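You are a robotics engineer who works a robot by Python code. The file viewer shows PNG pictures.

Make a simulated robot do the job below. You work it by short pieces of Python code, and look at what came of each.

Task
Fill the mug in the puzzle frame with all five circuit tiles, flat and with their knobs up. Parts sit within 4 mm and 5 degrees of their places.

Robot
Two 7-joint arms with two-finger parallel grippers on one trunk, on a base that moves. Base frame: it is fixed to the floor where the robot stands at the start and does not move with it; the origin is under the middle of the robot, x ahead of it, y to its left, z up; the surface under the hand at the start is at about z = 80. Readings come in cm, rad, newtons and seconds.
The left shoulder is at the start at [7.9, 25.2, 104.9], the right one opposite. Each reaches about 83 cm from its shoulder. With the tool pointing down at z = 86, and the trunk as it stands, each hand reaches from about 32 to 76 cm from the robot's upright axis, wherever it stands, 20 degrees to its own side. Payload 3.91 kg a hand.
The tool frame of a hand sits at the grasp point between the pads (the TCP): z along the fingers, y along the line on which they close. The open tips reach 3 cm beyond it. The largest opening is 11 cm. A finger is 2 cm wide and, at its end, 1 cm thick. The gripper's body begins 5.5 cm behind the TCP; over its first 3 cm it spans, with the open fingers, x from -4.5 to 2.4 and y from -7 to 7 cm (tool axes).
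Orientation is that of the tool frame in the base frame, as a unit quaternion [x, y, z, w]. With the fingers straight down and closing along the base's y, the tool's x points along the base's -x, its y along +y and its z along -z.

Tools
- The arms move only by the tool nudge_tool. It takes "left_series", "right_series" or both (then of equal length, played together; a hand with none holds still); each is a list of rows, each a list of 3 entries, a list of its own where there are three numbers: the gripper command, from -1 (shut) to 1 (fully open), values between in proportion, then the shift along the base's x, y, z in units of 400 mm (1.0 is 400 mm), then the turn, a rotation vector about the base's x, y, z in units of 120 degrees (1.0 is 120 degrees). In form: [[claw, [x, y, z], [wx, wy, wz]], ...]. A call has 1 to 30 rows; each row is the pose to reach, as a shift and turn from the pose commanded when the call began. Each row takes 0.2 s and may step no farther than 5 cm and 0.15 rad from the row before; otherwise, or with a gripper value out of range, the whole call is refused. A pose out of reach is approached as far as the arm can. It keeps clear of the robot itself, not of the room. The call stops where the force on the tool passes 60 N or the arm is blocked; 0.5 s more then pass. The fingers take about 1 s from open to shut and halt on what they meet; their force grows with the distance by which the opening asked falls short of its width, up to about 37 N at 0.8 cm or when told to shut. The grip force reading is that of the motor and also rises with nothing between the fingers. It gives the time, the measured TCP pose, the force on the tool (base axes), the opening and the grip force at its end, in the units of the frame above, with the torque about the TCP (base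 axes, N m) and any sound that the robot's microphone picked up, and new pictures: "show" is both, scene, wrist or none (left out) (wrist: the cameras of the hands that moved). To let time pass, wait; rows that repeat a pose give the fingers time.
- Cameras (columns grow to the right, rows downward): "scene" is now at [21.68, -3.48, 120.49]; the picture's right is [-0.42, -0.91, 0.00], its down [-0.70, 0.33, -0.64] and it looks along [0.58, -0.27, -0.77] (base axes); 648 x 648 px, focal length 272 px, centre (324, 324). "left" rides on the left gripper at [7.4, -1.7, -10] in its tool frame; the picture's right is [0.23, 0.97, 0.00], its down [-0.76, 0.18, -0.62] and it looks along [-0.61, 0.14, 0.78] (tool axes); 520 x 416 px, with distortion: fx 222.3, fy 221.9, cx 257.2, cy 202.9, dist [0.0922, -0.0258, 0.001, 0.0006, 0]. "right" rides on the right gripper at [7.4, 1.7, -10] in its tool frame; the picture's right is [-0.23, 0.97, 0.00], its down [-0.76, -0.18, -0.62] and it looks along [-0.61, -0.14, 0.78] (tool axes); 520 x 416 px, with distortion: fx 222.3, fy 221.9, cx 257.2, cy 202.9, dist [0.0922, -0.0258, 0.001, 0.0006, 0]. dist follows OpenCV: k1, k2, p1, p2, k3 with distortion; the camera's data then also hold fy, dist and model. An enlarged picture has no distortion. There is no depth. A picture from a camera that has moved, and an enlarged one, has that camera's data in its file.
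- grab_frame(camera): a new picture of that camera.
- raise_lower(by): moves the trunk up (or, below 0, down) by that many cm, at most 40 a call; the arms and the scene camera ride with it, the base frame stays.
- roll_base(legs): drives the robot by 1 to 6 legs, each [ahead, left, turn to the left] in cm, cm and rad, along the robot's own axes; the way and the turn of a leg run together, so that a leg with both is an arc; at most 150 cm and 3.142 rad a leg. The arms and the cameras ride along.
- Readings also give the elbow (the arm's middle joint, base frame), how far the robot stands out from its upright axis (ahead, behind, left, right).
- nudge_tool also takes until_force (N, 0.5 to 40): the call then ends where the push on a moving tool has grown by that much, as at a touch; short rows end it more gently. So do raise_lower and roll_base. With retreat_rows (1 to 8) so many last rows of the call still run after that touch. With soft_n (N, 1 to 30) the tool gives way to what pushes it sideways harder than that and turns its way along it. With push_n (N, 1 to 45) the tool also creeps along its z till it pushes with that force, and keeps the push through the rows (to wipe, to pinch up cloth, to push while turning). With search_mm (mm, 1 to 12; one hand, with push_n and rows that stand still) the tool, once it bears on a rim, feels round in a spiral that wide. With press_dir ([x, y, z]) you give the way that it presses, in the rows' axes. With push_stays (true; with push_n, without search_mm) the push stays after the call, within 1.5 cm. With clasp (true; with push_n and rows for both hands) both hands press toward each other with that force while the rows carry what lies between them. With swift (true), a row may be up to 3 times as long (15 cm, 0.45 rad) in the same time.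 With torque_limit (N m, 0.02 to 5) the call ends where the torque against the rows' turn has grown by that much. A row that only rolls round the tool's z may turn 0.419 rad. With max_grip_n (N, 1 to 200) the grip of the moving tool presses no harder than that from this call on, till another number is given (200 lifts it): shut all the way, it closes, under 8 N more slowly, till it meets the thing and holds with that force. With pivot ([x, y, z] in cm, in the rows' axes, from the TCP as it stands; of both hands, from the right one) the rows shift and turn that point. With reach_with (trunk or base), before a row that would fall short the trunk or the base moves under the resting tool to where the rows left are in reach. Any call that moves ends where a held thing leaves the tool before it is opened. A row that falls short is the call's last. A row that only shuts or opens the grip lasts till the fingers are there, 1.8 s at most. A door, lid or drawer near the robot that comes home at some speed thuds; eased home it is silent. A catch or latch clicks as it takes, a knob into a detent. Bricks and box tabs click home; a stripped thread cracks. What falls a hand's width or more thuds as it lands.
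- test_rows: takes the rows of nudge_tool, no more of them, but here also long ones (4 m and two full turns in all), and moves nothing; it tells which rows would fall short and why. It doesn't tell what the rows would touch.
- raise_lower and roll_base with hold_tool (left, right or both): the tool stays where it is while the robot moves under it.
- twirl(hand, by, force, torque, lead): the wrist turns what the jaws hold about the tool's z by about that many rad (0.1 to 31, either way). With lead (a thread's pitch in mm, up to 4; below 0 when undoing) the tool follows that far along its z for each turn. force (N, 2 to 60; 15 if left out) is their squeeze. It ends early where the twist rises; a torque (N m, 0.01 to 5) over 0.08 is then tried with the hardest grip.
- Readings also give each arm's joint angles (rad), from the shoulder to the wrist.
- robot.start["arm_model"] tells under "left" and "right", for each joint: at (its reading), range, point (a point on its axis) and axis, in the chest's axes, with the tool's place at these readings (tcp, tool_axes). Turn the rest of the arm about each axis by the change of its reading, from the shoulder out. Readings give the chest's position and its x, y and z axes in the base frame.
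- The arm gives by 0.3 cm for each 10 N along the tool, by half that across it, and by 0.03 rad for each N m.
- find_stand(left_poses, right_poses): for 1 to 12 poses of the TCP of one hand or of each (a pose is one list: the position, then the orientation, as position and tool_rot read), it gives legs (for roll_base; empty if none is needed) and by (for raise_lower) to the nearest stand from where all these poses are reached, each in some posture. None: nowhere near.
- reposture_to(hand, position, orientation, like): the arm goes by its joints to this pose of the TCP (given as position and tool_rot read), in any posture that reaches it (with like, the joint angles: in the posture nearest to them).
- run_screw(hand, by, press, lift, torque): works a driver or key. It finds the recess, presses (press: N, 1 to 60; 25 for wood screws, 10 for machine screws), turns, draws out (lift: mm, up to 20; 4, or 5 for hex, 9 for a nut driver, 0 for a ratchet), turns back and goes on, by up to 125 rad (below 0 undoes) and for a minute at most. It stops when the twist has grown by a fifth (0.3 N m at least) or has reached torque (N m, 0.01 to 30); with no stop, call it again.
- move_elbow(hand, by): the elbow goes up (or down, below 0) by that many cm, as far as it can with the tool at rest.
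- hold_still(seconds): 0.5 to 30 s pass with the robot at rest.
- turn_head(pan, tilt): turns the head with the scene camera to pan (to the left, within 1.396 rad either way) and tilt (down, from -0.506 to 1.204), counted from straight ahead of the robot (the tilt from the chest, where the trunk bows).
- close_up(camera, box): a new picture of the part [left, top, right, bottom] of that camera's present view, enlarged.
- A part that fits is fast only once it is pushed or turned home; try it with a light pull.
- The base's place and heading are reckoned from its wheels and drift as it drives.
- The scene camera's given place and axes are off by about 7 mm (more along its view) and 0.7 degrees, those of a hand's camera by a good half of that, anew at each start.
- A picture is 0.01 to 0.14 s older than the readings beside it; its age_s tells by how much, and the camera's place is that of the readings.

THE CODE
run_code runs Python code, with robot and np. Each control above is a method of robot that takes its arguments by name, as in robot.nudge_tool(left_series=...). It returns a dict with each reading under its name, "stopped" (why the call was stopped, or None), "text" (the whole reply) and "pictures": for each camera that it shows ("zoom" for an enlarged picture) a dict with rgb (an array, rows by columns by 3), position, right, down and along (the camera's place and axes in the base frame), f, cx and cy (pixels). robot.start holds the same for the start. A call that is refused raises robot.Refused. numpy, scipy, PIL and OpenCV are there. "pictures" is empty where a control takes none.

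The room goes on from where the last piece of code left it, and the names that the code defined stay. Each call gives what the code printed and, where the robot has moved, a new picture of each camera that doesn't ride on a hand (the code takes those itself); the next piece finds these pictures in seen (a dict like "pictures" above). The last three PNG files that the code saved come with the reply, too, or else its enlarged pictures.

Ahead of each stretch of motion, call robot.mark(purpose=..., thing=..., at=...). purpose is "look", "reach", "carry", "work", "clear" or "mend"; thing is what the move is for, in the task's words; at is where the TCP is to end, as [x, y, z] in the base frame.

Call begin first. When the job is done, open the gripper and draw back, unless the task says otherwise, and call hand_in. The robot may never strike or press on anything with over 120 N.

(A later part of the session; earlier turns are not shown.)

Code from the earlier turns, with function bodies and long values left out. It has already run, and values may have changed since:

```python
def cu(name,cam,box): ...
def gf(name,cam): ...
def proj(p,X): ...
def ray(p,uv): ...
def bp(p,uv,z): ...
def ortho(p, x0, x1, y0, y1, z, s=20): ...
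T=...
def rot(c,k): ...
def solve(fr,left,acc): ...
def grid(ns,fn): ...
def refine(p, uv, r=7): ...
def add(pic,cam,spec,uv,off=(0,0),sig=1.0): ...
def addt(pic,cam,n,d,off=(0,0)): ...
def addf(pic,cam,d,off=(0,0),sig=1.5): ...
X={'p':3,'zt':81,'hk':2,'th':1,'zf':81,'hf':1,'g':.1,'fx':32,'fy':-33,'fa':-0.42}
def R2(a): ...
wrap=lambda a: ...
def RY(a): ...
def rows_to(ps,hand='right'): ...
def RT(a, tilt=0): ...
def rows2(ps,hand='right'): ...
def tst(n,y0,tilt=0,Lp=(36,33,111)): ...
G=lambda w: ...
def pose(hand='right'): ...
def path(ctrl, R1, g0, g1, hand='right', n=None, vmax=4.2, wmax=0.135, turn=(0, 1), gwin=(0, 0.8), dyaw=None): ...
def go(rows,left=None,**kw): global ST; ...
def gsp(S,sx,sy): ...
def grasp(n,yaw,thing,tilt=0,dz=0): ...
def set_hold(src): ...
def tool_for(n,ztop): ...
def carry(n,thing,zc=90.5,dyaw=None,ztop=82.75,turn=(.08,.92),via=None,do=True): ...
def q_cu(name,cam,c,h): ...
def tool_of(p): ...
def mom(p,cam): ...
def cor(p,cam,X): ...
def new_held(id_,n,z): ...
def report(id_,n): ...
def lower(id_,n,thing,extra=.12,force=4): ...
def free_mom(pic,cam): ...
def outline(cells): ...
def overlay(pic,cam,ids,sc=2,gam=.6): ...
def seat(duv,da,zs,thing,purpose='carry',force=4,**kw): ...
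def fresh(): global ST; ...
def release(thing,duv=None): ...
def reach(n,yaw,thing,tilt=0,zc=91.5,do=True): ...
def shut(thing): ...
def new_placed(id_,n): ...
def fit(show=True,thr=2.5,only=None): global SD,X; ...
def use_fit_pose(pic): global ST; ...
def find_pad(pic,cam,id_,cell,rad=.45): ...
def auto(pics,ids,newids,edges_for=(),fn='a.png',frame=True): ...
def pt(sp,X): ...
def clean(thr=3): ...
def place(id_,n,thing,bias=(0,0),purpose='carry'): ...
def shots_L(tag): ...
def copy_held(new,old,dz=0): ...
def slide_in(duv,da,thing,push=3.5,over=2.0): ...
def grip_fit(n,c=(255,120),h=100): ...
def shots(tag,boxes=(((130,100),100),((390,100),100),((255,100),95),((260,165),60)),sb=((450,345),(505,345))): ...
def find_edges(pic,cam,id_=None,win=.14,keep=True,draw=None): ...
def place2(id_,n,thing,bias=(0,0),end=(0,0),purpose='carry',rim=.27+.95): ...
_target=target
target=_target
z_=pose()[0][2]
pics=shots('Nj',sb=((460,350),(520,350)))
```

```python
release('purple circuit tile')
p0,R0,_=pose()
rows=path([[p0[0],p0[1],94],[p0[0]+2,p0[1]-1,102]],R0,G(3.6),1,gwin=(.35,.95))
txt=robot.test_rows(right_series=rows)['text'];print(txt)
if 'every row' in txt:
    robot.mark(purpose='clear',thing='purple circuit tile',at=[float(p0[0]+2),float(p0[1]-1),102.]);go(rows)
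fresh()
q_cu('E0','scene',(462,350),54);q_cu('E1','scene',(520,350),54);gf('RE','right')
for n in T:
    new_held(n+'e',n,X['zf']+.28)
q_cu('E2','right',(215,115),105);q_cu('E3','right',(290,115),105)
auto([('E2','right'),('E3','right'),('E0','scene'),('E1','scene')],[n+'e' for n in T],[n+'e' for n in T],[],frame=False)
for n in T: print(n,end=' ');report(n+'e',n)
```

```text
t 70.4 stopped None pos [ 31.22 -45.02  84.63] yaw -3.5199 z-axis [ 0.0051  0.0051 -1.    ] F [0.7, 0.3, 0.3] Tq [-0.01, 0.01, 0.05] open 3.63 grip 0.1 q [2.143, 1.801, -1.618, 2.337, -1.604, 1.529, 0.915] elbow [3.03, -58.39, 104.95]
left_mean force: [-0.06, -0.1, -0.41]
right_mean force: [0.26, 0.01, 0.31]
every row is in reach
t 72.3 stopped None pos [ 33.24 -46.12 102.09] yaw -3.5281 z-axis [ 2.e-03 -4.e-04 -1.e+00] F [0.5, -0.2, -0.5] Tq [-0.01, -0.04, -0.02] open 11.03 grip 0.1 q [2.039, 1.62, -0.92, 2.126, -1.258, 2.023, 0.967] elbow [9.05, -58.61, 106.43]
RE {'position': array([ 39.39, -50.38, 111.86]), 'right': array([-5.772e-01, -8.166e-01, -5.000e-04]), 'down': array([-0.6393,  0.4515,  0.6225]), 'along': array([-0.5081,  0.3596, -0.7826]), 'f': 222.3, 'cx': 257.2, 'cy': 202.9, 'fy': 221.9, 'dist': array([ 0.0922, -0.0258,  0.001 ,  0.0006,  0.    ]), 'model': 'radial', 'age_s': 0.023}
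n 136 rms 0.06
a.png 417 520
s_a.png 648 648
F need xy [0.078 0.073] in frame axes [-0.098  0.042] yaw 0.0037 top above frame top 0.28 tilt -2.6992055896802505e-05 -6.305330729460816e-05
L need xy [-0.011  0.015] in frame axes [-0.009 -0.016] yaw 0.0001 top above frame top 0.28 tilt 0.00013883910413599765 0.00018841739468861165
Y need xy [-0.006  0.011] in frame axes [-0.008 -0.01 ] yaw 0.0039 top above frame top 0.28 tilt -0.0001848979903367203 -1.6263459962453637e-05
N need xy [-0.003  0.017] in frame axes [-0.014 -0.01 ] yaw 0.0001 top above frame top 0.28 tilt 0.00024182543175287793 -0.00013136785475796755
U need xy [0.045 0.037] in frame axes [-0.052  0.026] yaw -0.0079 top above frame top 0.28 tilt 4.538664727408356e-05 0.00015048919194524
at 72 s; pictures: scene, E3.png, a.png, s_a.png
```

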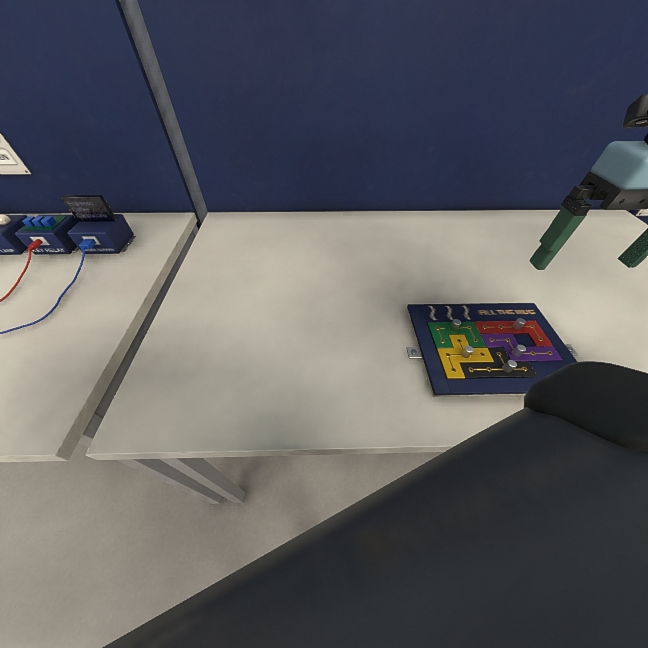

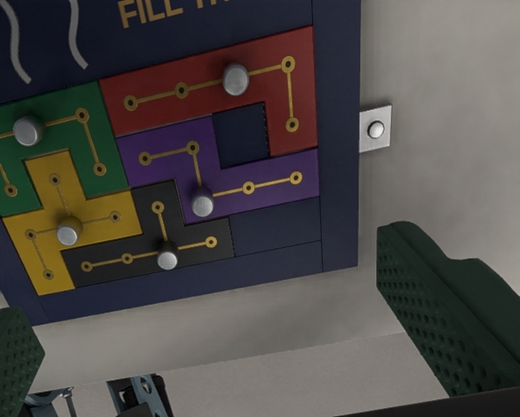

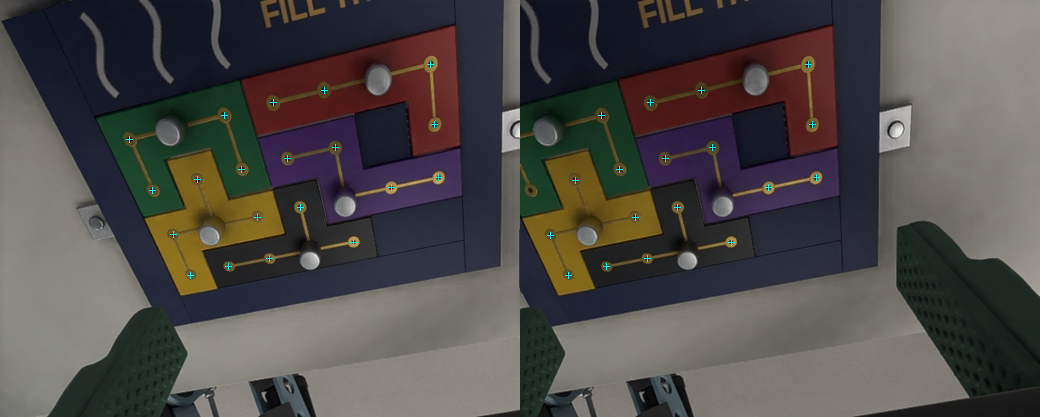

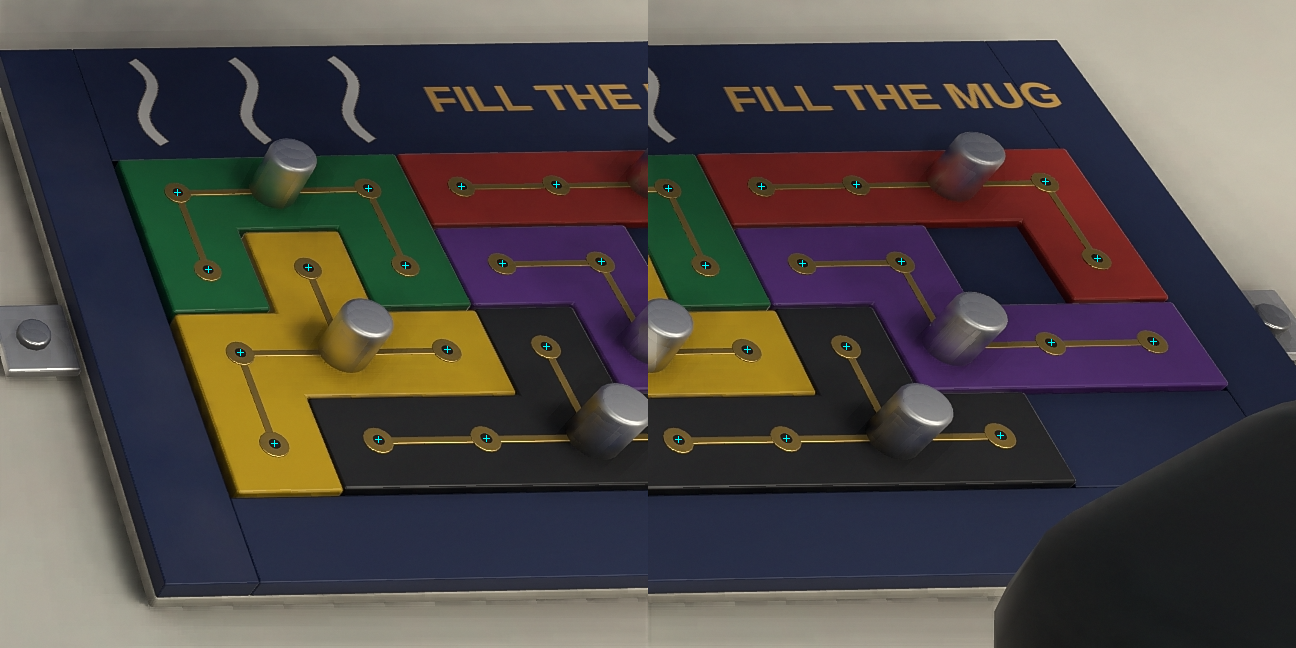

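Request:
hand_in()

```text
Handed in.
```

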